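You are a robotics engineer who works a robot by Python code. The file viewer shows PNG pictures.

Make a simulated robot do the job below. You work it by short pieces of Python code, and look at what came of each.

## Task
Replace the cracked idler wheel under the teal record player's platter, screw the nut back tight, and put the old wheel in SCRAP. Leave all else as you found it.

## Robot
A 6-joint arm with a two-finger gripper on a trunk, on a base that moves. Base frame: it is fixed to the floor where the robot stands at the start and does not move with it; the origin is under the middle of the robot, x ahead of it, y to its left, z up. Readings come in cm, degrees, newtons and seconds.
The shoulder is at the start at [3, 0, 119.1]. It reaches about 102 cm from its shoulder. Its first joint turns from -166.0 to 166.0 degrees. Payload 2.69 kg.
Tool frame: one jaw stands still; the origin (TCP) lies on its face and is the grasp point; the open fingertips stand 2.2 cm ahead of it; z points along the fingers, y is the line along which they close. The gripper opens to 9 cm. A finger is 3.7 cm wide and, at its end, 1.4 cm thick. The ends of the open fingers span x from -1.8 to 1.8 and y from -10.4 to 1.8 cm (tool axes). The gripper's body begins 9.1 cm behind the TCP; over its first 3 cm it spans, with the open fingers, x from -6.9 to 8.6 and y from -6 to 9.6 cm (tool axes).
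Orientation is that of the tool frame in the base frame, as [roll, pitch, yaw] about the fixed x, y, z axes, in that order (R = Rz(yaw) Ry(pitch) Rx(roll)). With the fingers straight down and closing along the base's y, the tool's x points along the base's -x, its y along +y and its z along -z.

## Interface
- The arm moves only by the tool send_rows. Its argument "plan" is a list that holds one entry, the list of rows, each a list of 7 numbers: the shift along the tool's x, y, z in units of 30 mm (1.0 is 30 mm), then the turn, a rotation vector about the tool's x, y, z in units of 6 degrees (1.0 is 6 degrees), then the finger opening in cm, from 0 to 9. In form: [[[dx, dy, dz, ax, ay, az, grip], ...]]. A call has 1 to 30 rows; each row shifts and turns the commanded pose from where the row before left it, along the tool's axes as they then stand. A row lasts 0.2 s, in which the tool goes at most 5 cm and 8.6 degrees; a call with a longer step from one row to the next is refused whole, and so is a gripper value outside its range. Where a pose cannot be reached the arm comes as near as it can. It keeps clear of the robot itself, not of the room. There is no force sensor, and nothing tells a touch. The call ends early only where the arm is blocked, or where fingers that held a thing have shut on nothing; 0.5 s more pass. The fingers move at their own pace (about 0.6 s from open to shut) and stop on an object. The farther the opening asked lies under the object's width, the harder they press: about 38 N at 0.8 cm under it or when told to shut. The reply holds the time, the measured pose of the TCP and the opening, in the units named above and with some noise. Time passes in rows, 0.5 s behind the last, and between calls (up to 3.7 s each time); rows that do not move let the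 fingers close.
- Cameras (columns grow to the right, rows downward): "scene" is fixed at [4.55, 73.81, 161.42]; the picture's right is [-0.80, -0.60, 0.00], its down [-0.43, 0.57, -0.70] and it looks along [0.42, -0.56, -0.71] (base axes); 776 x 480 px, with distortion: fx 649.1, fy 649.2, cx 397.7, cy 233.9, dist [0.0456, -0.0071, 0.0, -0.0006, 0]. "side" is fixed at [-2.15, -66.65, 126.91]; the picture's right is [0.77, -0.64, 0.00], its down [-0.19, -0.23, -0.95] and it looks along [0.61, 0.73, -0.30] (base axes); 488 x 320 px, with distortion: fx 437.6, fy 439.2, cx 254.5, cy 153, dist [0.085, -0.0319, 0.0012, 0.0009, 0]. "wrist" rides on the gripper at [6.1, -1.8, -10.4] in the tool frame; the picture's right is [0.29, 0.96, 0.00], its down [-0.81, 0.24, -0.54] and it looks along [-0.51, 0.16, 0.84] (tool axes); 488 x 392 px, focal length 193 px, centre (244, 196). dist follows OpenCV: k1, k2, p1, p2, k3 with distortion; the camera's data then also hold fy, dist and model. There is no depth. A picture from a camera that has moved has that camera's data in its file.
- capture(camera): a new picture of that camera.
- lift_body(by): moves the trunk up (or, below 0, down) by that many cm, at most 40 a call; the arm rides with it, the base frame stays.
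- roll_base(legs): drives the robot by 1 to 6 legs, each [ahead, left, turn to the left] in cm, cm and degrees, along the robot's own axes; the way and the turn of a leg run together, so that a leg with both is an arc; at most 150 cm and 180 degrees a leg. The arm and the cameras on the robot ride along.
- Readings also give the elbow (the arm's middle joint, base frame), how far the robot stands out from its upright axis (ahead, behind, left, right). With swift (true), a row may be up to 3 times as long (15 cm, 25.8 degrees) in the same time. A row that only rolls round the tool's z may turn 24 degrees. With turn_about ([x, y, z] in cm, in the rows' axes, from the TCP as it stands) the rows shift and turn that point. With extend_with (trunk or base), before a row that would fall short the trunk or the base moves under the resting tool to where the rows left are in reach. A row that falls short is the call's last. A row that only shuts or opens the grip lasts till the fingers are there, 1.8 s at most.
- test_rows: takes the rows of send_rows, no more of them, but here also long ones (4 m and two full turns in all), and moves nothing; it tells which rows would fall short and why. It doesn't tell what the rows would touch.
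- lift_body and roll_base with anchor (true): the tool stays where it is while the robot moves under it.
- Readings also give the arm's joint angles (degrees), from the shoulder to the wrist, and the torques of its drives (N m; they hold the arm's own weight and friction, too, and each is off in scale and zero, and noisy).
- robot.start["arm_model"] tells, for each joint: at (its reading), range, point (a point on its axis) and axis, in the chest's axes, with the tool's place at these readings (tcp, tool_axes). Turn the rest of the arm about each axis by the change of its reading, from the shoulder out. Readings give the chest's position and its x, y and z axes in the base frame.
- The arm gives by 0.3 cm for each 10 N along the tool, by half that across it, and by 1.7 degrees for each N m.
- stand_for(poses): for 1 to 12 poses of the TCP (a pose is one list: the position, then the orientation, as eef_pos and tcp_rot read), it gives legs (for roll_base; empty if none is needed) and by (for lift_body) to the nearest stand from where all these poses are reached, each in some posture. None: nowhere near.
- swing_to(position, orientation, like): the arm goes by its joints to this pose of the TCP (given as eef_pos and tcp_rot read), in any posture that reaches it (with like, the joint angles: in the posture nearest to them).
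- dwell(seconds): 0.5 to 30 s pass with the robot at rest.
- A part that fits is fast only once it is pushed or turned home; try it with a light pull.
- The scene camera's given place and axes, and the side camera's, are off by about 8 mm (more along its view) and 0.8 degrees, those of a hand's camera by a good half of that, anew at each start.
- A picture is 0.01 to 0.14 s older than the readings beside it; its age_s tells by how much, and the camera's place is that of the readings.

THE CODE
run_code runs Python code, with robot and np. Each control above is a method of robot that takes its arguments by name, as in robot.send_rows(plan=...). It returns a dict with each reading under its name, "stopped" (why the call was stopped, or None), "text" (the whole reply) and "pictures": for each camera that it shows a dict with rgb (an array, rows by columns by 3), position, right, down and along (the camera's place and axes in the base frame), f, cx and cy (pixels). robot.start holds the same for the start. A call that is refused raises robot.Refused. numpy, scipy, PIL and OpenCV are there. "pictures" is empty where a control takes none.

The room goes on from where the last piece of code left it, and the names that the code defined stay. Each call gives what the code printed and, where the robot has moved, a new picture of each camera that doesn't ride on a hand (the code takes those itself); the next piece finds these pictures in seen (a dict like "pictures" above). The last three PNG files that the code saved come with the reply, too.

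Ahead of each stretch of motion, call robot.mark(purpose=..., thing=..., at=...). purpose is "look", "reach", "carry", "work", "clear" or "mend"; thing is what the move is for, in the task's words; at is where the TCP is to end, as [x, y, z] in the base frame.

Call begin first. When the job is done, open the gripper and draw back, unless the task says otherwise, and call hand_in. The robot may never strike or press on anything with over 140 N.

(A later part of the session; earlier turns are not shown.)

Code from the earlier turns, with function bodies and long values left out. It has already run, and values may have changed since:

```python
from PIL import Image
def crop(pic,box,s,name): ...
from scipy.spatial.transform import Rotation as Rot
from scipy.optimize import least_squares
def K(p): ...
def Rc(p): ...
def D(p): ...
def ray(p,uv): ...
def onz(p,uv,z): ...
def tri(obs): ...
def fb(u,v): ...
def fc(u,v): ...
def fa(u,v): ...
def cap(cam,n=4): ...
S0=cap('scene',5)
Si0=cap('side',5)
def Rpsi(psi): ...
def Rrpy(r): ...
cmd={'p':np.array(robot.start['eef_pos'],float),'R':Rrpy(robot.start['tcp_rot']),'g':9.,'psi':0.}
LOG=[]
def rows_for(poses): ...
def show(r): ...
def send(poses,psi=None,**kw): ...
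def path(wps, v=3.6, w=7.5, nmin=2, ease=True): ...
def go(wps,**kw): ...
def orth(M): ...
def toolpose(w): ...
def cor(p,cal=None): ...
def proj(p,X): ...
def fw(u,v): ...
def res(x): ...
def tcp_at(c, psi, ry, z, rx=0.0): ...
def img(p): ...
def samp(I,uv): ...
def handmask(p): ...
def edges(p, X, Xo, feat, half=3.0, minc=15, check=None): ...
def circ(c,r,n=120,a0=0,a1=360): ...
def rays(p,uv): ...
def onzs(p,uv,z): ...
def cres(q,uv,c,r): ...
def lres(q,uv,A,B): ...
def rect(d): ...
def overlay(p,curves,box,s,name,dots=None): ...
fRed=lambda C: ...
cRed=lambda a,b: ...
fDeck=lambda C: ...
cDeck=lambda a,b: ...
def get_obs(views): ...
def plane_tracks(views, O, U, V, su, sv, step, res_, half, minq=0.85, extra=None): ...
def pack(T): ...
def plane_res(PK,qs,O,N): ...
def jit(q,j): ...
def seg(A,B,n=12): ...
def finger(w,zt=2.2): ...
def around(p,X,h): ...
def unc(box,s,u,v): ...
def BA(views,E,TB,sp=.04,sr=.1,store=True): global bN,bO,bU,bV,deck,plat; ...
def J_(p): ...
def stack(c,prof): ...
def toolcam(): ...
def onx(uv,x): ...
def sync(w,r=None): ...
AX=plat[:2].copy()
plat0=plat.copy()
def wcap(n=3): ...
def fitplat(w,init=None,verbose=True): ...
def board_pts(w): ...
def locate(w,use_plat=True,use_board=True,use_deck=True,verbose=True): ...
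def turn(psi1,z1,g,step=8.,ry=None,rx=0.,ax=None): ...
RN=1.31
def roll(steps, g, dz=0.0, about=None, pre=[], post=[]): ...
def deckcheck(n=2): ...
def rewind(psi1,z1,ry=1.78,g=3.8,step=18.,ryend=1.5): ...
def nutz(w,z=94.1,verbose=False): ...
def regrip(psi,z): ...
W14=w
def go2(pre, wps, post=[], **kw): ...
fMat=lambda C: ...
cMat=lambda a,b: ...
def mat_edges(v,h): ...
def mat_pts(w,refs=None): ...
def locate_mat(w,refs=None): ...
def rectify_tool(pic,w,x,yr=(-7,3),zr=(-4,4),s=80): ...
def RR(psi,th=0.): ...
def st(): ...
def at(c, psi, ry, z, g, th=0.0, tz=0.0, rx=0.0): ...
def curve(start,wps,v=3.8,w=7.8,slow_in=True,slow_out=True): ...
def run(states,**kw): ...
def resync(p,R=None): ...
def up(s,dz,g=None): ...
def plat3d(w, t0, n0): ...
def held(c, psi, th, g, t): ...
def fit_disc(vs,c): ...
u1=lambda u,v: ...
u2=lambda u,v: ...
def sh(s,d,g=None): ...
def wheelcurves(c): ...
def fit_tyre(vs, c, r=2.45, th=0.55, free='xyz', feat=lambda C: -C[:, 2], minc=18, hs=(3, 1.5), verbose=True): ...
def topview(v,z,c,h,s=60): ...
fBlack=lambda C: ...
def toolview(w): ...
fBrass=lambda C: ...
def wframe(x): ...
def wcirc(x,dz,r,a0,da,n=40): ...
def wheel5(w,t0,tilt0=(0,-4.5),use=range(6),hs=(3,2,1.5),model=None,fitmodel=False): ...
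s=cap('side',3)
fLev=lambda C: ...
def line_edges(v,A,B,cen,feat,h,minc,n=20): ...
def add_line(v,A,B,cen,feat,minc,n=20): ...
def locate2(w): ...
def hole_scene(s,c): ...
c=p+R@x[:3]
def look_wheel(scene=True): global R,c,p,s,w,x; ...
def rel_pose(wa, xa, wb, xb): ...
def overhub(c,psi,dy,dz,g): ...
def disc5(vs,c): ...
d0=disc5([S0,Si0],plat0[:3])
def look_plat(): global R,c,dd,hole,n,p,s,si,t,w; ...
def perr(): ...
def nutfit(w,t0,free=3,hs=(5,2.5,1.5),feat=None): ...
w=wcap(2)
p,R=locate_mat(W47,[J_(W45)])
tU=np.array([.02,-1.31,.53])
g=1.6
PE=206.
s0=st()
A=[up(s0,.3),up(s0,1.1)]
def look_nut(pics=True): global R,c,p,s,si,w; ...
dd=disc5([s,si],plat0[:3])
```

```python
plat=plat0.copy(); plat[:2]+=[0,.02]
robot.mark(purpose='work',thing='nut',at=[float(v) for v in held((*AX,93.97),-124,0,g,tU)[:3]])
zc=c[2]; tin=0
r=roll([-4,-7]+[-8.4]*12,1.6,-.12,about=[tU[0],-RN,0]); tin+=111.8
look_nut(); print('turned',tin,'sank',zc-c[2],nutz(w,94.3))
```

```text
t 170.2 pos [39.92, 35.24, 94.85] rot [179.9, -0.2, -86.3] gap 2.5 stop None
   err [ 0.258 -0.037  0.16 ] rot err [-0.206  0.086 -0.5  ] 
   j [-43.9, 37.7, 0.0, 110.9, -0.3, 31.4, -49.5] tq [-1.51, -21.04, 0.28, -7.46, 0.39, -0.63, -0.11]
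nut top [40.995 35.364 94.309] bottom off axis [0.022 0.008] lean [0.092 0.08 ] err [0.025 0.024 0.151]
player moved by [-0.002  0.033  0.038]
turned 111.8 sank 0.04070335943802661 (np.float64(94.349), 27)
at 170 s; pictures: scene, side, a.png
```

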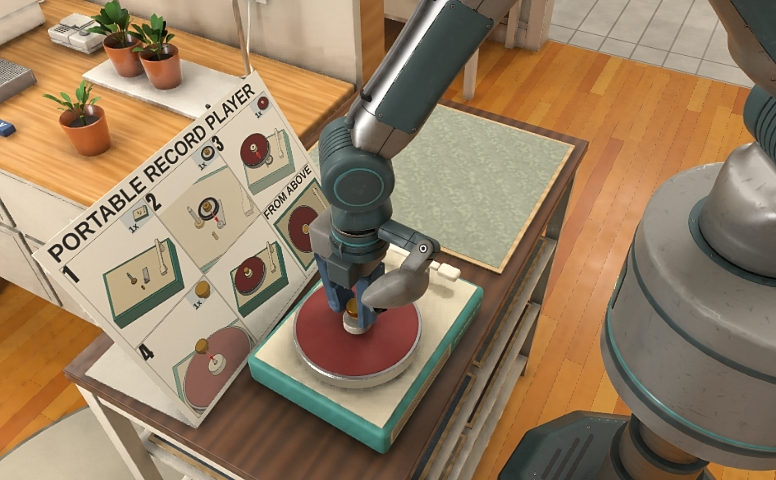

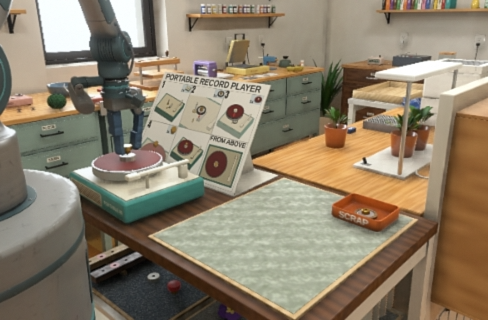

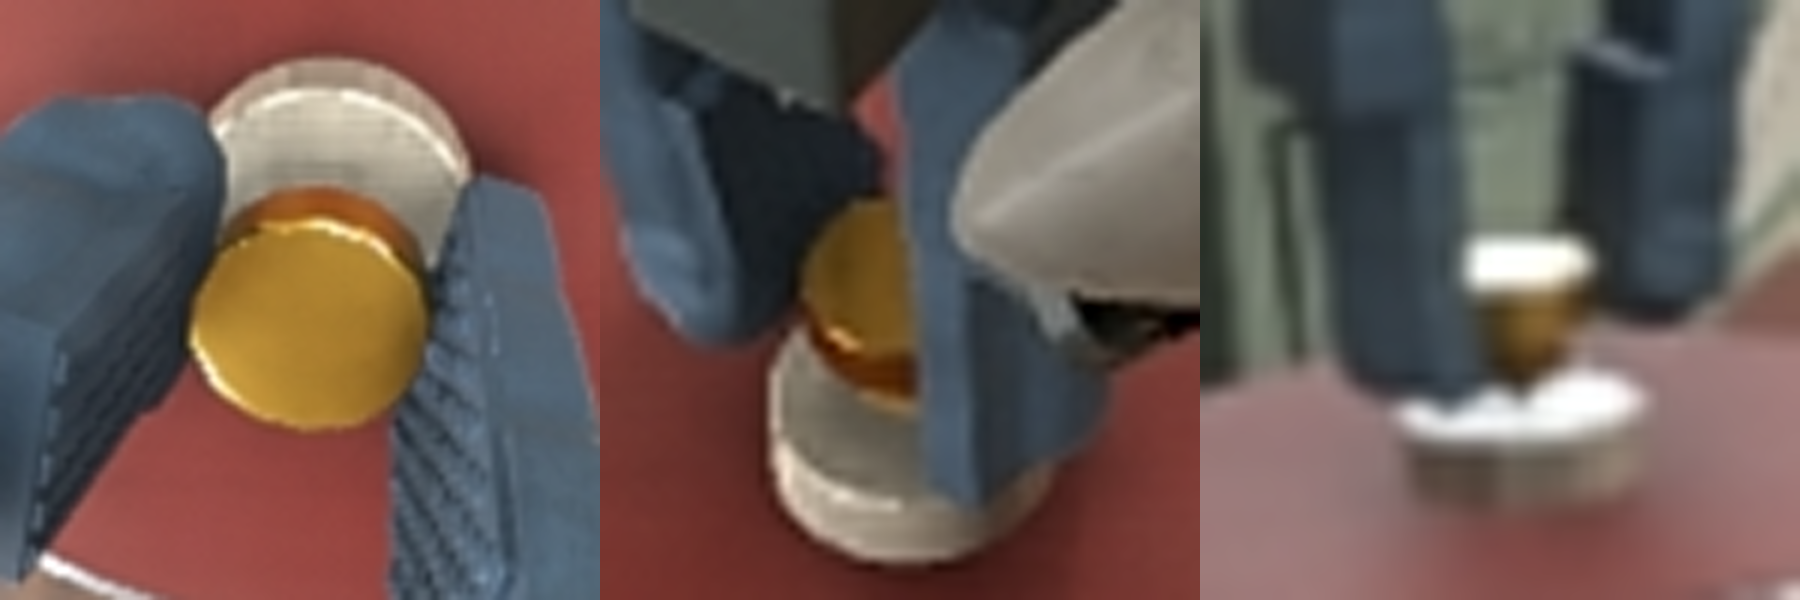

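```python
r=roll([-6]+[-8.4]*25+[-4],1.6,-.02,about=[tU[0],-RN,0]); tin+=220
look_nut(); print('turned',tin,'sank',zc-c[2],nutz(w,94.27))
```

```text
t 175.9 pos [42.0, 34.64, 94.81] rot [180.0, 0.2, 54.0] gap 2.5 stop None
   err [-0.02   0.069  0.14 ] rot err [-0.162  0.117 -0.2  ] 
   j [-41.6, 38.8, 0.0, 108.7, -0.4, 32.6, 167.9] tq [-2.35, -23.46, 0.33, -7.17, 0.49, -0.65, 0.06]
nut top [40.96  35.333 94.243] bottom off axis [-0.013 -0.025] lean [0.099 0.153] err [-0.013 -0.023  0.104]
player moved by [-0.004  0.029  0.049]
turned 331.8 sank 0.10589822285663786 (np.float64(94.281), 27)
at 176 s; pictures: scene, side, a.png
```

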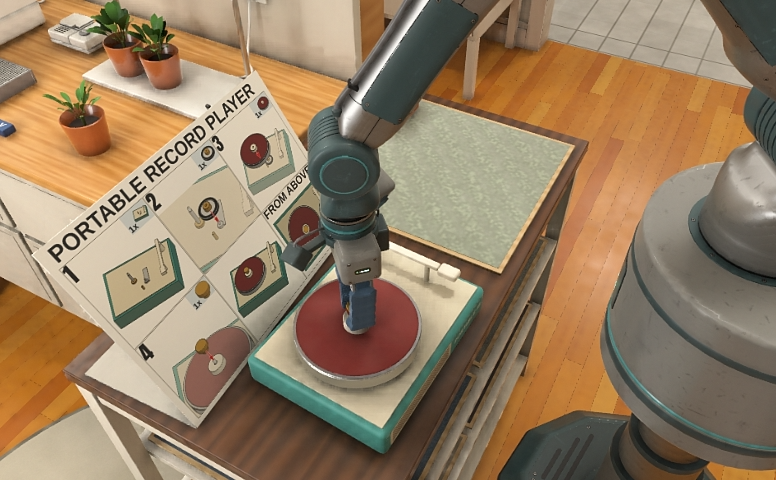

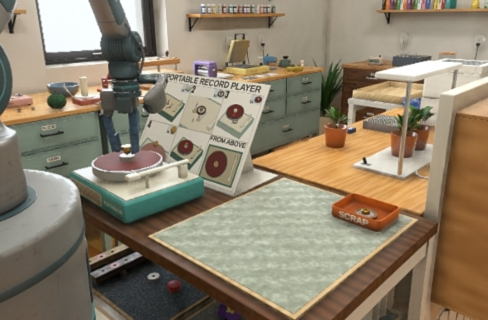

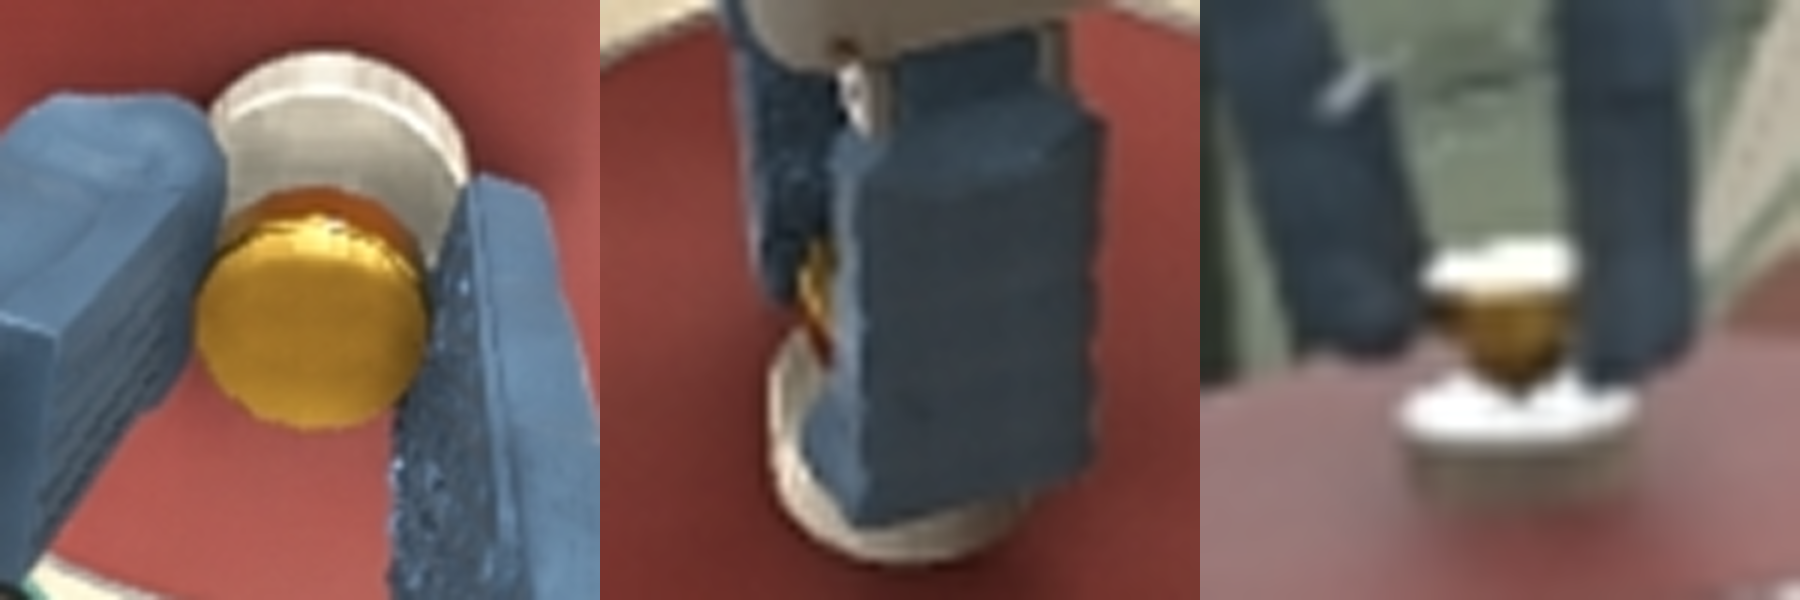

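```python
for z in (94.82,94.72):
    w,p,t=regrip(207,z); zg=p[2]
    r=roll([-5]+[-8.4]*19,1.6,-.05,about=[t[0],-RN,0])
    if r['stopped'] or abs(r['joint torques'][6])>.25: break
    r=roll([-8.4]*19+[-5,-2.5],1.6,-.05,about=[t[0],-RN,0]); tin+=331.7
    w=wcap(2); p,R=locate(w,verbose=False); print('turned',tin,'sank',zg-p[2],'top',nutz(w,z-.65))
s,_=deckcheck()
```

```text
t 181.1 pos [41.72, 34.08, 94.85] rot [179.8, -0.2, 27.0] gap 3.79 stop None
   err [ 0.081  0.079 -0.05 ] rot err [-0.087 -0.269 -0.   ] 
   j [-41.5, 37.9, 0.0, 110.4, -0.4, 31.4, -165.2] tq [-0.86, -22.98, 0.62, -6.12, 0.12, 0.01, -0.02]
nut in tool [ 0.085 -1.409  0.915]
t 181.9 pos [41.67, 34.19, 94.87] rot [179.6, 0.0, 27.2] gap 2.55 stop None
   err [0.097 0.022 0.05 ] rot err [-0.356 -0.182  0.2  ] 
   j [-41.6, 38.1, 0.0, 109.9, -0.7, 32.0, -164.9] tq [-0.3, -22.65, 0.52, -7.68, 0.0, -0.31, 0.01]
nut in tool [-0.025 -1.336  0.958] top (np.float64(94.284), 28) tcp z 94.88180130421514
t 186.7 pos [40.24, 36.18, 94.84] rot [179.7, -0.1, -137.5] gap 2.47 stop None
   err [ 0.185 -0.095  0.07 ] rot err [0.154 0.276 0.1  ] 
   j [-44.1, 38.3, 0.0, 109.4, 0.6, 32.1, 1.0] tq [-0.67, -24.82, 0.2, -6.44, 0.26, 0.43, 0.0]
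t 191.3 pos [42.18, 34.56, 94.85] rot [179.9, 0.0, 55.2] gap 2.47 stop None
   err [ 0.132 -0.039  0.13 ] rot err [-0.057 -0.082 -0.1  ] 
   j [-41.5, 38.7, 0.0, 108.8, -0.3, 32.3, 166.6] tq [1.56, -26.11, 0.49, -8.64, -0.18, -0.58, 0.05]
turned 663.5 sank 0.09062609702584723 top (np.float64(94.19), 27)
t 196.8 pos [41.72, 34.11, 95.0] rot [-179.8, 0.2, 27.0] gap 3.77 stop None
   err [0.068 0.102 0.2  ] rot err [ 0.087  0.269 -0.   ] 
   j [-41.2, 37.9, 0.0, 110.0, 0.4, 31.9, -166.1] tq [-0.57, -22.94, 0.2, -6.08, 0.04, -0.09, -0.01]
nut in tool [-0.089 -1.469  1.164]
t 197.5 pos [41.71, 34.15, 94.95] rot [179.9, 0.1, 26.9] gap 2.49 stop None
   err [ 0.137 -0.018  0.23 ] rot err [-0.134  0.044 -0.1  ] 
   j [-41.5, 38.0, 0.0, 110.0, -0.2, 31.9, -165.2] tq [-0.47, -20.47, 0.34, -5.06, 0.02, 0.47, 0.01]
nut in tool [ 0.023 -1.335  1.078] top (np.float64(94.201), 28) tcp z 94.89755244638627
t 201.9 pos [40.33, 36.31, 94.93] rot [179.9, -0.1, -137.8] gap 2.49 stop None
   err [ 0.198 -0.019  0.26 ] rot err [ 0.007  0.141 -0.2  ] 
   j [-44.2, 38.4, 0.0, 109.3, 0.1, 32.1, 2.0] tq [-1.1, -21.34, 0.69, -5.62, 0.27, -0.22, 0.01]
t 206.4 pos [42.19, 34.65, 94.9] rot [179.9, -0.2, 55.3] gap 2.49 stop None
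   err [0.127 0.068 0.28 ] rot err [ 0.108 -0.196 -0.   ] 
   j [-41.4, 38.7, 0.0, 108.9, -0.1, 32.1, 166.3] tq [1.64, -23.47, 0.67, -7.96, -0.14, -0.87, 0.0]
turned 995.2 sank 0.09970642351277093 top (np.float64(94.093), 27)
player moved by [-0.004  0.032  0.043]
at 206 s; pictures: scene, side
```

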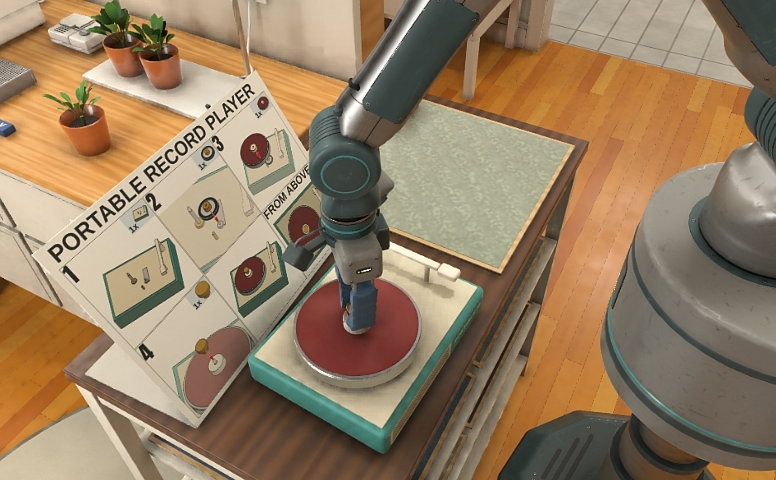

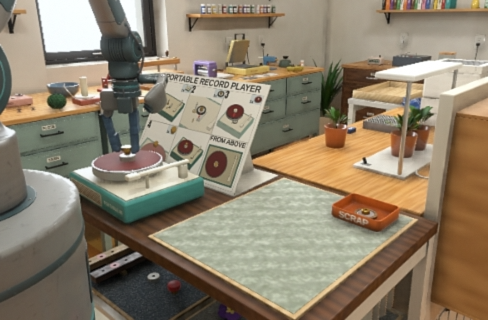

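```python
def regrip(psi,z,g=1.6):
    r=rewind(psi,z)
    w=wcap(2); p,R=locate(w,verbose=False); print('nut in tool',R.T@(np.r_[AX,z-.9]-p))
    resync(p); s0=cmd['psi']; q=tcp_at(AX,s0,RN+.02,z)
    r=send([(q,Rpsi(s0),3.2),(q,Rpsi(s0),g)],s0)
    w=wcap(2); p,R=locate(w,verbose=False); t=R.T@(np.r_[AX,z-.9]-p); print('nut in tool',t,'top',nutz(w,z-.6),'tcp z',p[2]); return w,p,t
cmd['p'][2]+=.15
GT=2.1; w,p,t=regrip(207,94.58,GT); zg=p[2]
for steps in ([-5]+[-8.4]*28,[-8.4]*5,[-8.4]*5+[-5,-2.5]):
    r=roll(steps,GT,sum(steps)/3600,about=[t[0],-RN,0]); tin-=sum(steps)
    w=wcap(2); p,R=locate(w,verbose=False); print('turned',tin,'sank',zg-p[2],'top',nutz(w,94.))
    if r['stopped'] or abs(r['joint torques'][6])>.2: break
s,_=deckcheck()
```

```text
t 211.7 pos [41.8, 34.01, 94.55] rot [-179.8, 0.0, 27.2] gap 3.8 stop None
   err [ 0.133  0.019 -0.03 ] rot err [0.178 0.091 0.2  ] 
   j [-41.1, 38.4, 0.0, 110.1, 0.4, 31.4, -166.4] tq [-0.95, -22.27, 0.45, -6.74, 0.01, 0.16, 0.08]
nut in tool [-0.01  -1.55   0.879]
t 212.5 pos [41.64, 34.28, 94.55] rot [179.9, 0.2, 27.3] gap 2.53 stop None
   err [ 0.067  0.112 -0.03 ] rot err [-0.18   0.132  0.3  ] 
   j [-41.5, 38.5, 0.0, 109.7, -0.1, 31.8, -165.6] tq [-1.27, -22.55, 0.4, -7.13, 0.2, -0.26, 0.02]
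nut in tool [-0.039 -1.348  0.911] top (np.float64(94.095), 28) tcp z 94.58727413968832
t 218.7 pos [41.82, 36.42, 94.45] rot [179.9, 0.0, 146.8] gap 2.53 stop None
   err [ 0.191 -0.015 -0.063] rot err [ 0.084 -0.055  0.   ] 
   j [-43.2, 39.7, 0.0, 107.1, 0.0, 32.9, 76.4] tq [-1.87, -25.28, 0.66, -8.09, 0.43, 0.12, 0.02]
turned 1235.4 sank 0.016042317251447002 top (np.float64(94.085), 27)
t 220.1 pos [42.36, 35.74, 94.59] rot [179.8, 0.1, 104.8] gap 2.53 stop None
   err [0.159 0.05  0.088] rot err [-0.046 -0.219  0.   ] 
   j [-42.3, 39.6, 0.0, 107.3, -0.2, 32.7, 117.7] tq [-4.39, -25.31, 0.44, -8.83, 0.77, -0.53, 0.05]
turned 1277.4 sank 0.04468245979863639 top (np.float64(94.072), 27)
t 221.9 pos [42.02, 34.62, 94.44] rot [179.8, -0.1, 55.2] gap 2.53 stop None
   err [-0.023  0.016 -0.048] rot err [-0.032 -0.221 -0.1  ] 
   j [-41.6, 38.9, 0.0, 109.0, -0.3, 31.8, 166.7] tq [-1.16, -25.82, 0.18, -9.08, 0.69, -0.32, -0.01]
turned 1326.9 sank 0.0647810349184823 top (np.float64(94.017), 28)
player moved by [-0.005  0.031  0.043]
at 222 s; pictures: scene, side
```

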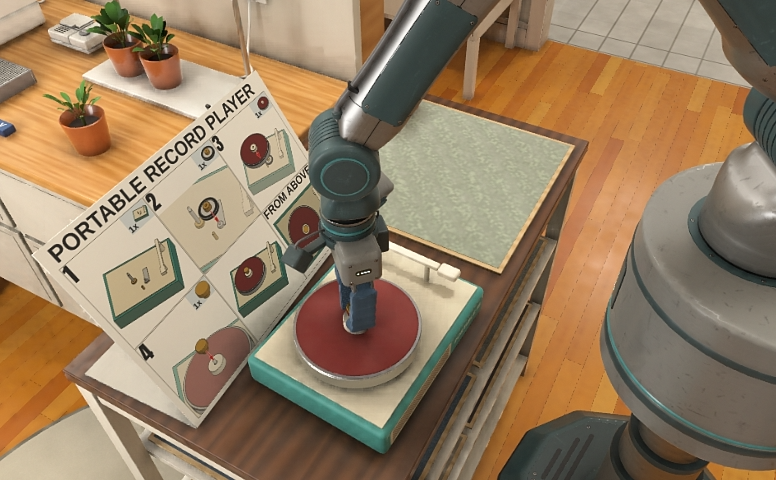

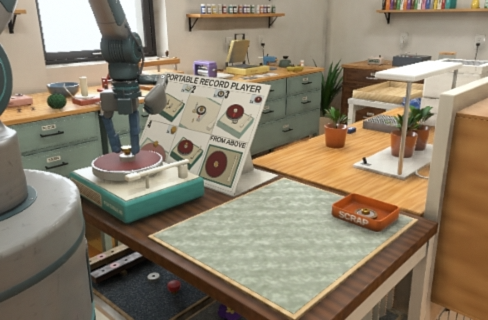

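```python
w,p,t=regrip(175,94.5,GT); zg=p[2]
for k,steps in enumerate([[-5]+[-8.4]*4]+[[-7]*3]*11):
    r=roll(steps,GT,sum(steps)/3600-(.04 if k==0 else 0),about=[t[0],-RN-.02,0]); tin-=sum(steps)
    print('turned',tin)
    if r['stopped'] or abs(r['joint torques'][6])>.17: break
look_nut(); print(nutz(w,94.))
```

```text
t 226.9 pos [41.07, 33.76, 94.67] rot [179.9, 0.4, -4.9] gap 3.84 stop None
   err [ 0.235 -0.096  0.17 ] rot err [-0.065  0.407  0.1  ] 
   j [-41.6, 37.6, 0.0, 111.5, 0.3, 31.0, -133.6] tq [-0.73, -22.28, 0.54, -6.21, 0.03, 0.17, 0.09]
nut in tool [ 0.041 -1.626  1.072]
t 227.8 pos [40.9, 34.15, 94.68] rot [179.8, -0.2, -5.0] gap 2.53 stop None
   err [0.046 0.121 0.18 ] rot err [-0.217 -0.182 -0.   ] 
   j [-42.2, 37.9, 0.0, 111.2, -0.6, 30.8, -132.3] tq [-3.17, -22.52, 0.7, -7.33, 0.63, -0.85, -0.05]
nut in tool [ 0.116 -1.33   0.986] top (np.float64(94.031), 27) tcp z 94.58948331408392
t 229.1 pos [40.17, 34.39, 94.57] rot [179.8, 0.1, -43.5] gap 2.53 stop None
   err [ 0.086 -0.07   0.121] rot err [-0.076  0.21   0.1  ] 
   j [-42.8, 37.9, 0.0, 111.4, 0.1, 30.8, -93.9] tq [-1.06, -21.77, 0.14, -8.59, 0.31, -1.95, -0.12]
turned 1365.5
t 230.0 pos [39.89, 34.98, 94.5] rot [179.9, 0.0, -64.8] gap 2.53 stop None
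   err [0.056 0.102 0.057] rot err [-0.043  0.09  -0.2  ] 
   j [-43.4, 37.9, 0.0, 111.3, 0.1, 30.7, -72.0] tq [-1.86, -19.83, 0.55, -8.43, 0.38, -1.58, -0.16]
turned 1386.5
t 230.9 pos [39.83, 35.2, 94.56] rot [-179.9, -0.1, -85.8] gap 2.53 stop None
   err [ 0.079 -0.157  0.122] rot err [-0.092 -0.107 -0.2  ] 
   j [-43.9, 38.1, 0.0, 110.9, -0.1, 31.0, -50.3] tq [-2.24, -22.02, 0.01, -8.68, 0.64, -1.05, -0.13]
turned 1407.5
t 231.9 pos [40.02, 35.81, 94.48] rot [179.8, -0.3, -106.3] gap 2.53 stop None
   err [ 0.176 -0.025  0.048] rot err [-0.231  0.277  0.299] 
   j [-44.2, 38.5, 0.0, 110.0, -0.1, 31.8, -29.5] tq [-1.23, -23.23, 0.36, -7.9, 0.29, -1.43, 0.05]
turned 1428.5
t 232.8 pos [40.38, 36.51, 94.49] rot [180.0, 0.1, -127.2] gap 2.53 stop None
   err [0.277 0.263 0.064] rot err [ 0.079 -0.061  0.4  ] 
   j [-44.3, 38.9, 0.0, 109.0, 0.0, 31.9, -8.5] tq [-0.69, -21.78, 0.64, -5.54, 0.6, -0.04, 0.15]
turned 1449.5
t 233.9 pos [40.9, 36.84, 94.51] rot [-179.8, -0.2, -148.1] gap 2.53 stop None
   err [0.408 0.301 0.09 ] rot err [-0.275  0.065  0.5  ] 
   j [-44.3, 39.4, 0.0, 107.8, -0.3, 32.8, 12.7] tq [-2.87, -22.55, 0.17, -5.2, 1.06, 0.29, 0.28]
turned 1470.5
nut top [41.408 35.605 93.985] bottom off axis [0.434 0.252] lean [ 0.122 -0.008] err [0.241 0.188 0.096]
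player moved by [-0.002  0.036  0.03 ]
(np.float64(93.992), 25)
at 234 s; pictures: scene, side, a.png
```

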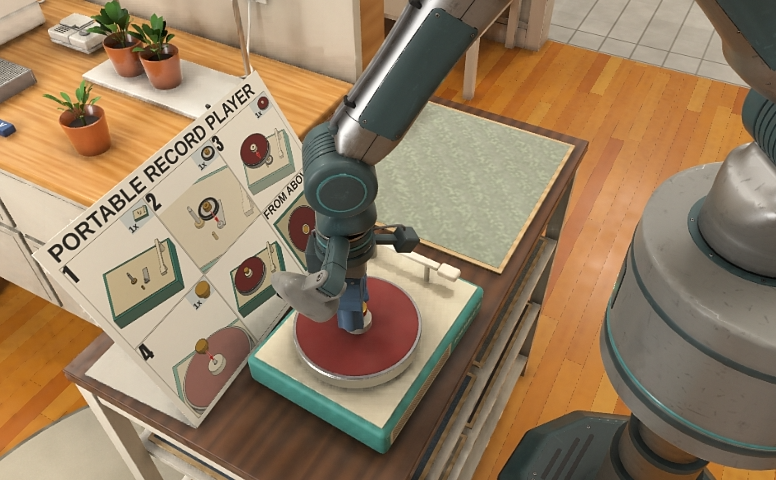

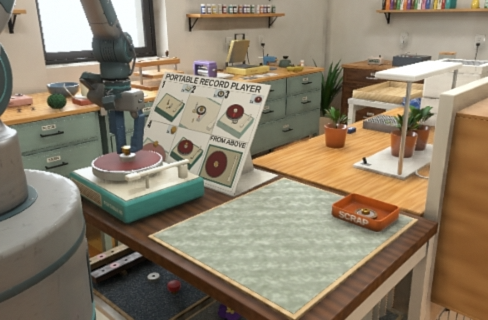

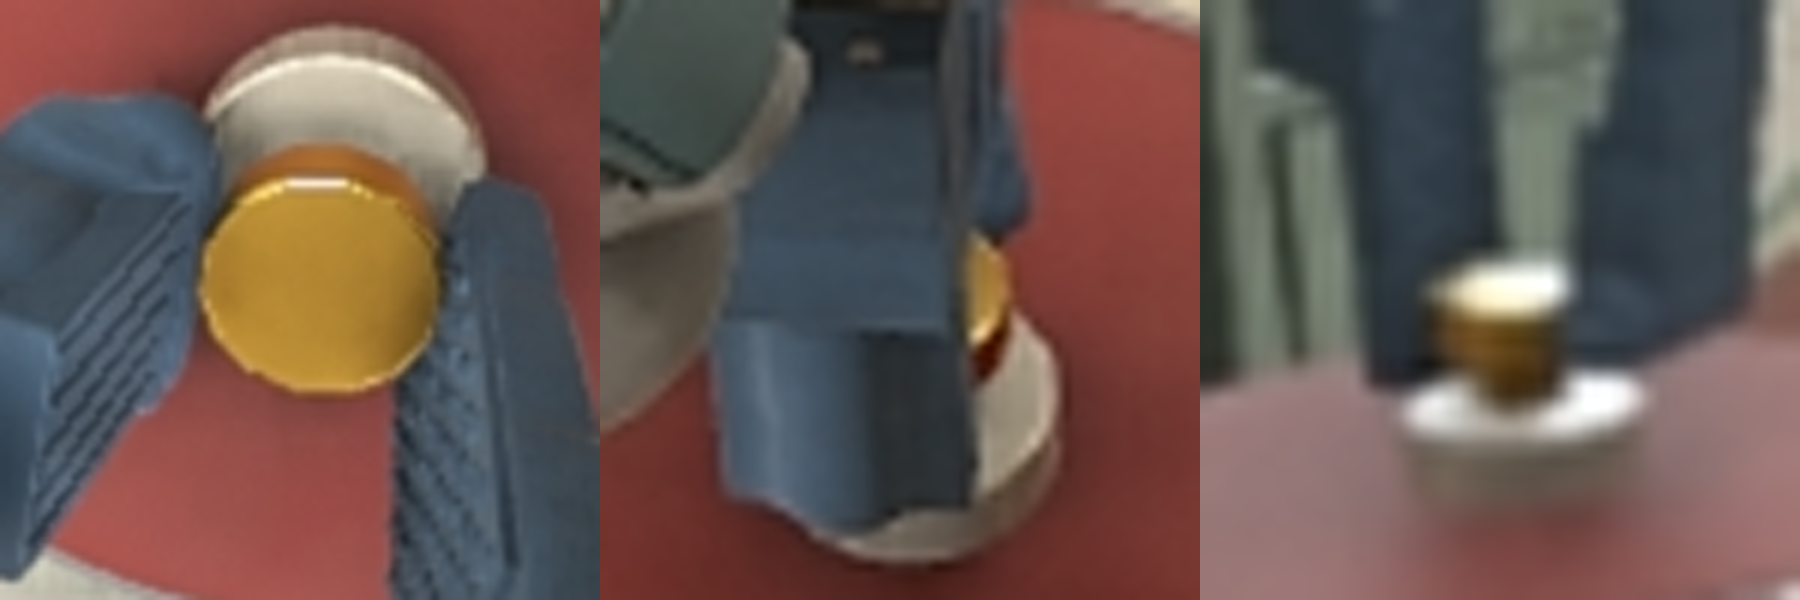

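```python
AM=robot.start['arm_model']; JI=[0,1,3,4,5,6]
def fk(q):
    Rm=np.eye(3); t=np.zeros(3); ax=[];pt=[];Rs=[]
    for i in JI:
        a=np.array(AM['axis'][i]);o=np.array(AM['point'][i]); ax.append(Rm@a); pt.append(Rm@o+t)
        Ri=Rot.from_rotvec(a/np.linalg.norm(a)*(q[i]-AM['at'][i]),degrees=True).as_matrix(); t=Rm@(o-Ri@o)+t; Rm=Rm@Ri; Rs.append((Rm.copy(),t.copy()))
    return np.array(ax),np.array(pt),Rs,Rm@np.array(AM['tcp'])+t,Rm@np.array(AM['tool_axes']).T
def gfeat(q):
    ax,pt,Rs,_,_=fk(q); gz=np.array([0,0,1.]); Fs=[]
    for j in range(6):
        f=[1.]
        for k in range(j,6):
            if k<5: f.append(ax[j]@np.cross(pt[k+1]-pt[k],gz)/30)
            else: f+= [ax[j]@np.cross(Rs[5][0][:,m],gz) for m in range(3)]
        Fs.append(np.array(f))
    return Fs
free_t={2.1,4.6,6.5,8.2,22.8,38.3,53.8,69.5,80.2,83.3,86.9,102.1,103.5,110.9,113.8,117.5,118.8,120.8,123.6,128.0,128.8,129.6,135.5,139.2,140.3,153.5,157.2,158.6,159.3,164.6,165.8,181.1,196.8,211.7,226.9}
FR=[r_ for _,r_ in LOG if r_['time'] in free_t]; GM=[]
for j in range(6):
    A=np.array([gfeat(r_['joint angles'])[j] for r_ in FR]); b=np.array([r_['joint torques'][JI[j]] for r_ in FR]); co=np.linalg.solve(A.T@A+1e-3*np.eye(A.shape[1]),A.T@b); GM.append((co,np.std(A@co-b)))
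print([round(g_[1],3) for g_ in GM])
def wrench(r_,t):
    q=r_['joint angles']; ax,pt,Rs,tc,Rt=fk(q); P_=tc+Rt@t; F=gfeat(q)
    d=np.array([r_['joint torques'][JI[j]]-F[j]@GM[j][0] for j in range(6)]); sg=np.array([g_[1] for g_ in GM])
    Jm=np.c_[np.cross(ax,(P_-pt)/100),ax]; A=np.vstack([-Jm/sg[:,None],np.diag([0,0,0,1/.15,1/.15,0])])
    return np.linalg.lstsq(A,np.r_[d/sg,np.zeros(6)],rcond=None)[0]
for (_,r_),tx in zip(LOG[-12:],[0,0,0,0,0,.1,.1,.1,.1,.2,.35,.5]): print(r_['time'],wrench(r_,np.array([tx,-1.33,.9])))
print('nut in tool',R.T@(np.r_[AX,93.6]-p))
```

```text
[np.float64(0.438), np.float64(0.376), np.float64(0.233), np.float64(0.059), np.float64(0.094), np.float64(0.053)]
212.5 [-0.504 -2.099  0.854  0.106 -0.002 -0.008]
218.7 [ 1.152 -2.759 -4.115  0.099 -0.071 -0.009]
220.1 [ 1.848 -6.815 -2.794  0.187  0.079 -0.075]
221.9 [ 0.036 -3.966 -5.324 -0.025 -0.221  0.006]
226.9 [ 0.086  0.321 -0.212  0.131  0.053  0.06 ]
227.8 [ 1.168 -5.689  1.952 -0.021  0.115 -0.023]
229.1 [-3.903 -6.091  5.862 -0.182  0.1   -0.07 ]
230.0 [-3.231 -7.07   8.232  0.018 -0.049 -0.077]
230.9 [-0.726 -6.658  2.847  0.009 -0.136 -0.011]
231.9 [-2.075 -4.039  2.808 -0.153  0.233  0.11 ]
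232.8 [ 1.639 -1.127  2.902 -0.172  0.015  0.173]
233.9 [ 5.089 -2.707  1.3   -0.108  0.098  0.224]
nut in tool [ 0.524 -1.292  0.915]
at 234 s; pictures: none, as the robot has not moved
```

```python
t=R.T@(np.r_[AX,93.6]-p); Wt=[w]
d=cmd['R'].T@np.array([.075,-.04,0])/3
r=roll([-4,-4],1.6,0,about=[t[0],-1.3,0],pre=[[float(d[0]),float(d[1]),0,0,0,0,1.6],[0,0,0,0,0,0,1.6]]); tin+=8
w=wcap(3); p,R=locate(w,verbose=False); t=R.T@(np.r_[AX,93.6]-p); Wt.append(w); print('nut in tool',t,'wrench',wrench(r,t),nutz(w,94.)); s,_=deckcheck()
Image.fromarray(np.hstack([overlay(v,[],(195,150,260,215),12,None) for v in Wt])).save('a.png')
```

```text
t 235.3 pos [41.1, 36.69, 94.55] rot [-179.8, 0.2, -155.7] gap 2.5 stop None
   err [0.338 0.172 0.13 ] rot err [-0.102 -0.264  0.9  ] 
   j [-44.1, 39.5, 0.0, 107.6, -0.4, 32.4, 20.1] tq [-0.84, -20.84, 0.34, -5.75, 0.77, 0.25, 0.37]
nut in tool [ 0.605 -1.268  0.908] wrench [ 1.67  -1.547  3.894  0.015 -0.119  0.36 ] (np.float64(94.001), 24)
player moved by [-0.002  0.036  0.033]
at 235 s; pictures: scene, side, a.png
```

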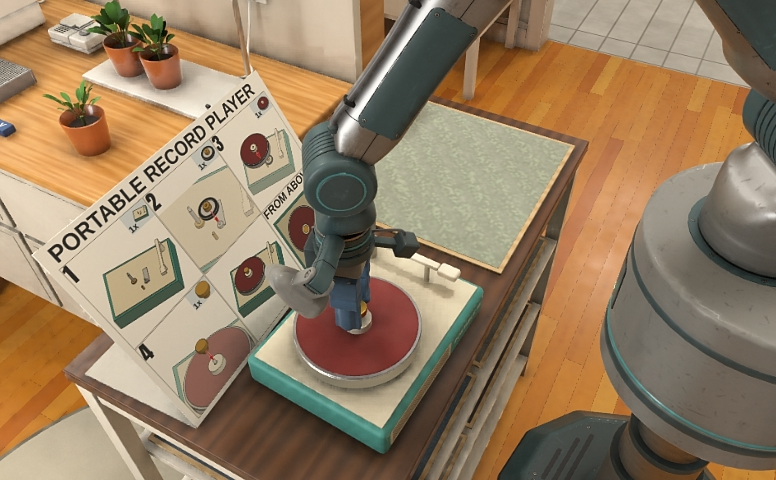

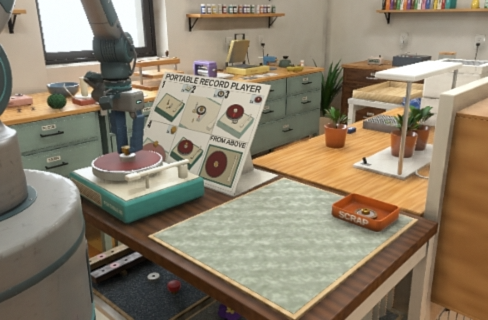

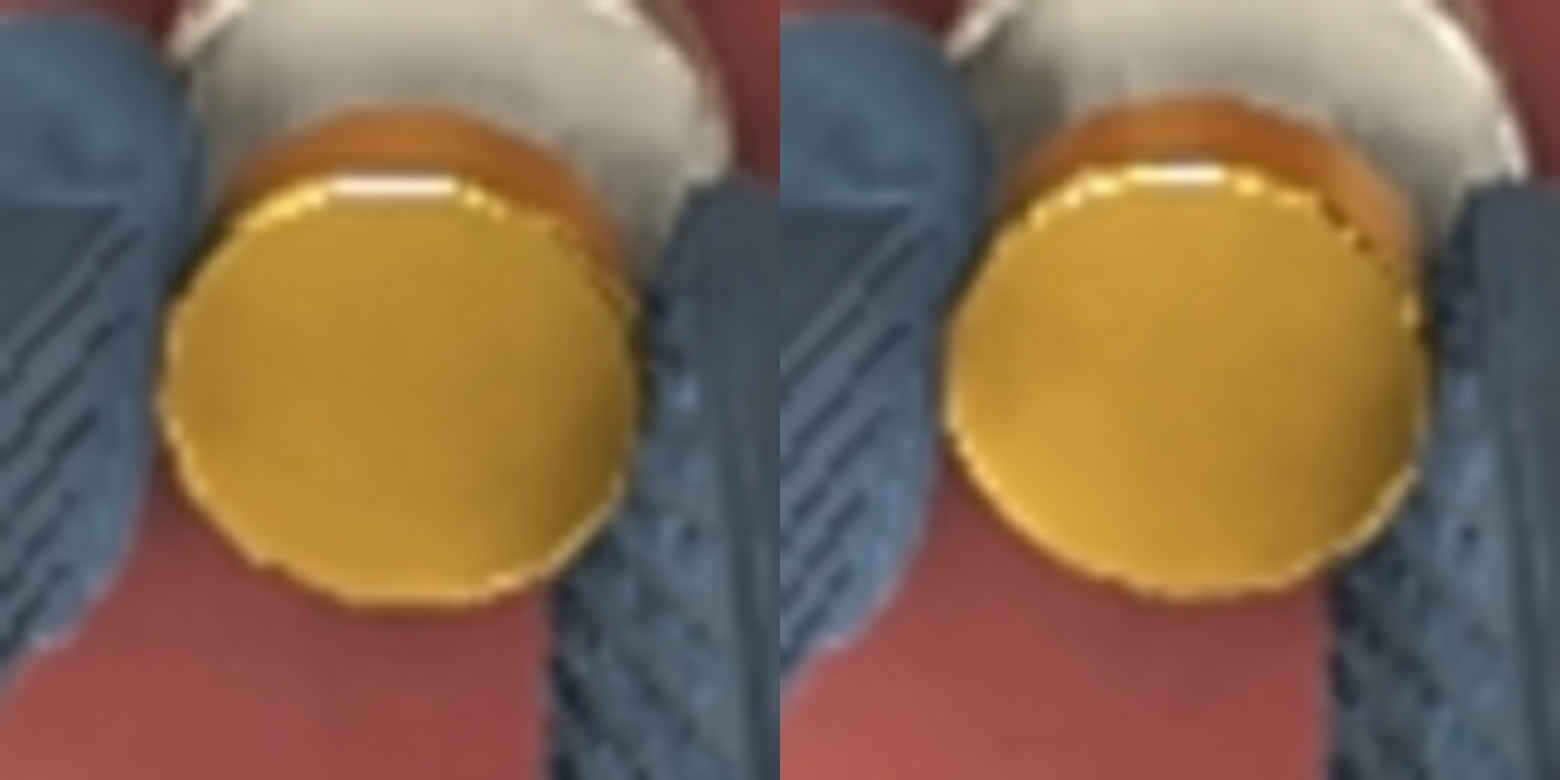

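```python
r=roll([-5,-5],1.6,0,about=[t[0],-1.29,0]); tin+=10
w=wcap(3); p,R=locate(w,verbose=False); t=R.T@(np.r_[AX,93.6]-p); Wt.append(w); print('nut in tool',t,'wrench',wrench(r,t),nutz(w,94.)); s,_=deckcheck()
```

```text
t 236.2 pos [41.38, 36.63, 94.42] rot [180.0, 0.0, -165.8] gap 2.5 stop None
   err [ 0.372  0.141 -0.   ] rot err [0.  0.  0.8] 
   j [-43.8, 39.7, 0.0, 107.3, -0.1, 32.8, 29.8] tq [-2.46, -21.11, 0.42, -5.83, 0.6, 0.08, 0.3]
nut in tool [ 0.544 -1.276  0.917] wrench [ 2.107 -2.528  4.002  0.15   0.089  0.229] (np.float64(94.031), 24)
player moved by [-0.002  0.038  0.029]
at 236 s; pictures: scene, side
```

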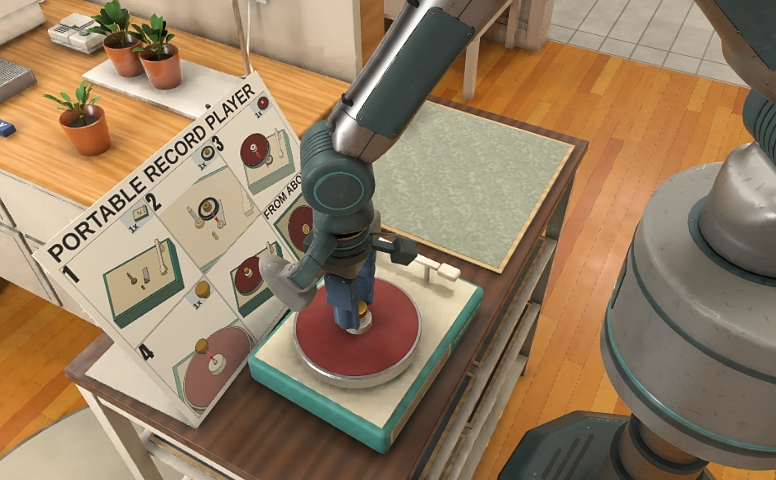

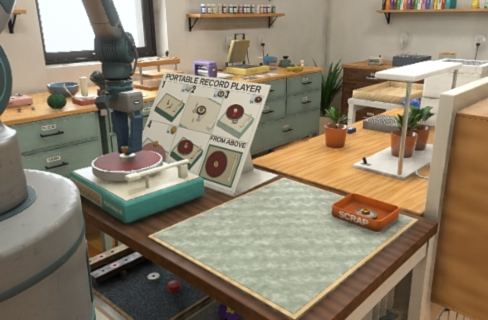

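```python
s0=st(); yd=cmd['R'][:,1]; END=np.array([24,40,110,s0[3]-5,0,9.])
robot.mark(purpose='clear',thing='nut',at=[24.,40.,110.])
A=[up(s0,.05,3.9),sh(s0,yd*.15+[0,0,.1],4.3),sh(s0,yd*.45+[0,0,.5],4.8),sh(s0,yd*.5+[0,0,2.0],5.5)]
r=run(A+curve(A[-1],[up(A[-1],3.5,6.5),np.array([36,38,106.5,s0[3]-2,0,8.5]),END],slow_in=False))
SF,_=deckcheck(6); SiF=cap('side',6);SiF['cam']='side'
print(disc5([SF,SiF],plat0[:3])-d0)
def nut_scene(v):
    q=cor(v); a=np.degrees(np.arctan2(*(AX-q['position'][:2])[::-1])); z=93.98
    for h in (2,1.5):
        e=edges(v,circ([*AX,z],1.3,60,a-70,a+70),circ([*AX,z],1.4,60,a-70,a+70),lambda C:C[:,1],h,15)
        z=least_squares(lambda x:cres(q,e,np.r_[AX,x[0]],1.3),[z],loss='soft_l1',f_scale=.2).x[0]
    return round(z,3),len(e)
print('nut top before/after',nut_scene(S0),nut_scene(SF))
Image.fromarray(np.vstack([np.hstack([overlay(v,[],(325,285,390,345),9,None),overlay(v,[],(345,78,425,138),9,None),overlay(u,[],(112,140,142,167),20,None)]) for v,u in ((S0,Si0),(SF,SiF))])).save('a.png')
Image.fromarray(np.clip(np.abs(SF['f32']-S0['f32'])*3,0,255).astype(np.uint8)).save('b.png')
```

```text
t 239.3 pos [23.99, 40.23, 109.94] rot [-179.9, 0.1, -171.5] gap 8.92 stop None
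   err [-0.01  0.23 -0.06] rot err [-0.084 -0.114  0.1  ] 
   j [-62.5, 16.4, 0.0, 117.2, -0.3, 46.3, 54.2] tq [0.05, -16.54, 0.61, -8.35, 0.09, 0.1, -0.05]
player moved by [-0.001  0.01  -0.012]
disc (fixed cams) [40.953 35.392 90.657] lean [ 0.007 -0.172] [115, 144] 0.11
[-0.006  0.032 -0.005 -0.001 -0.001]
nut top before/after (np.float64(94.002), 60) (np.float64(93.982), 60)
at 239 s; pictures: scene, side, a.png, b.png
```

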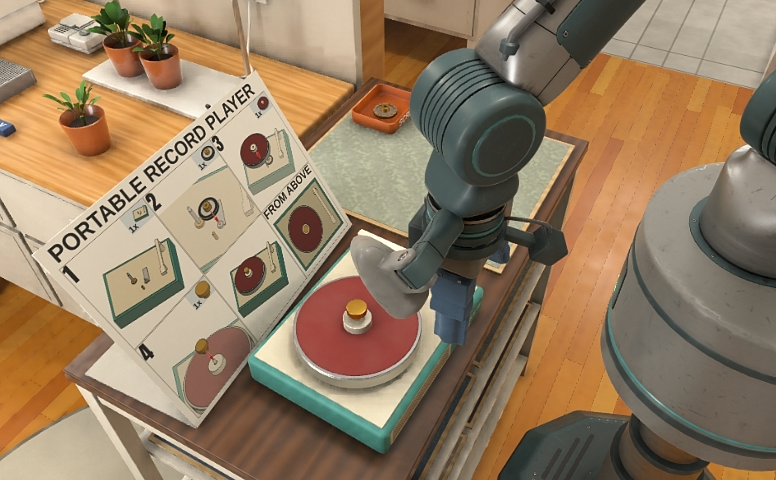

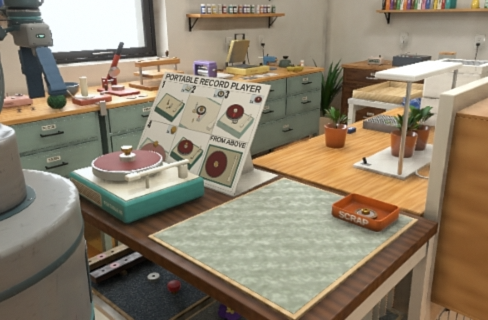

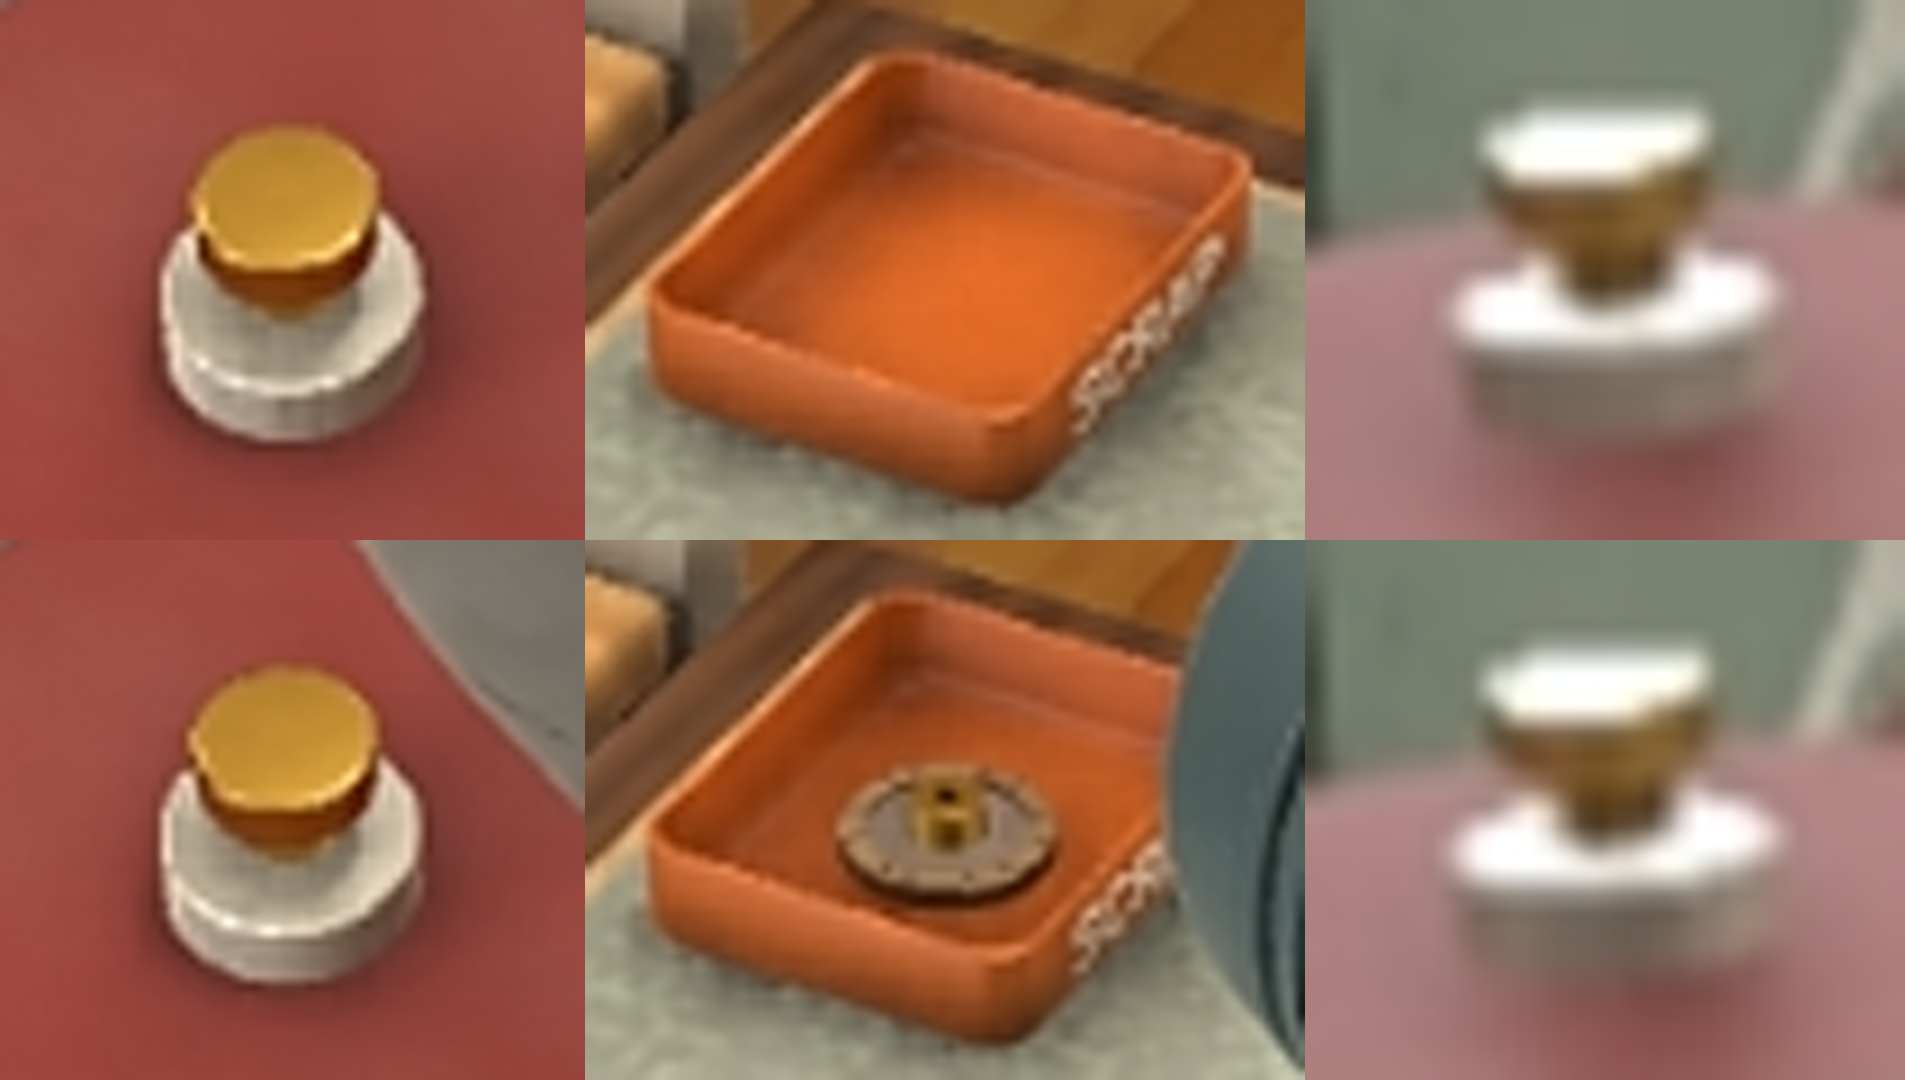

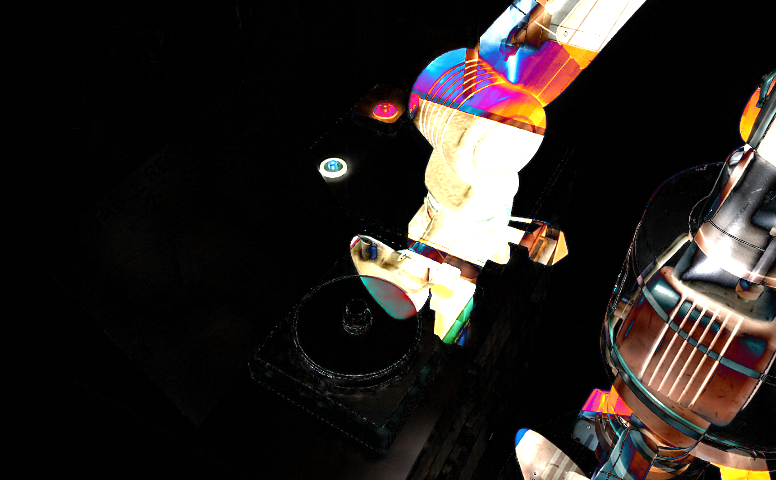

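Request:
hand_in()

```text
Handed in.
```

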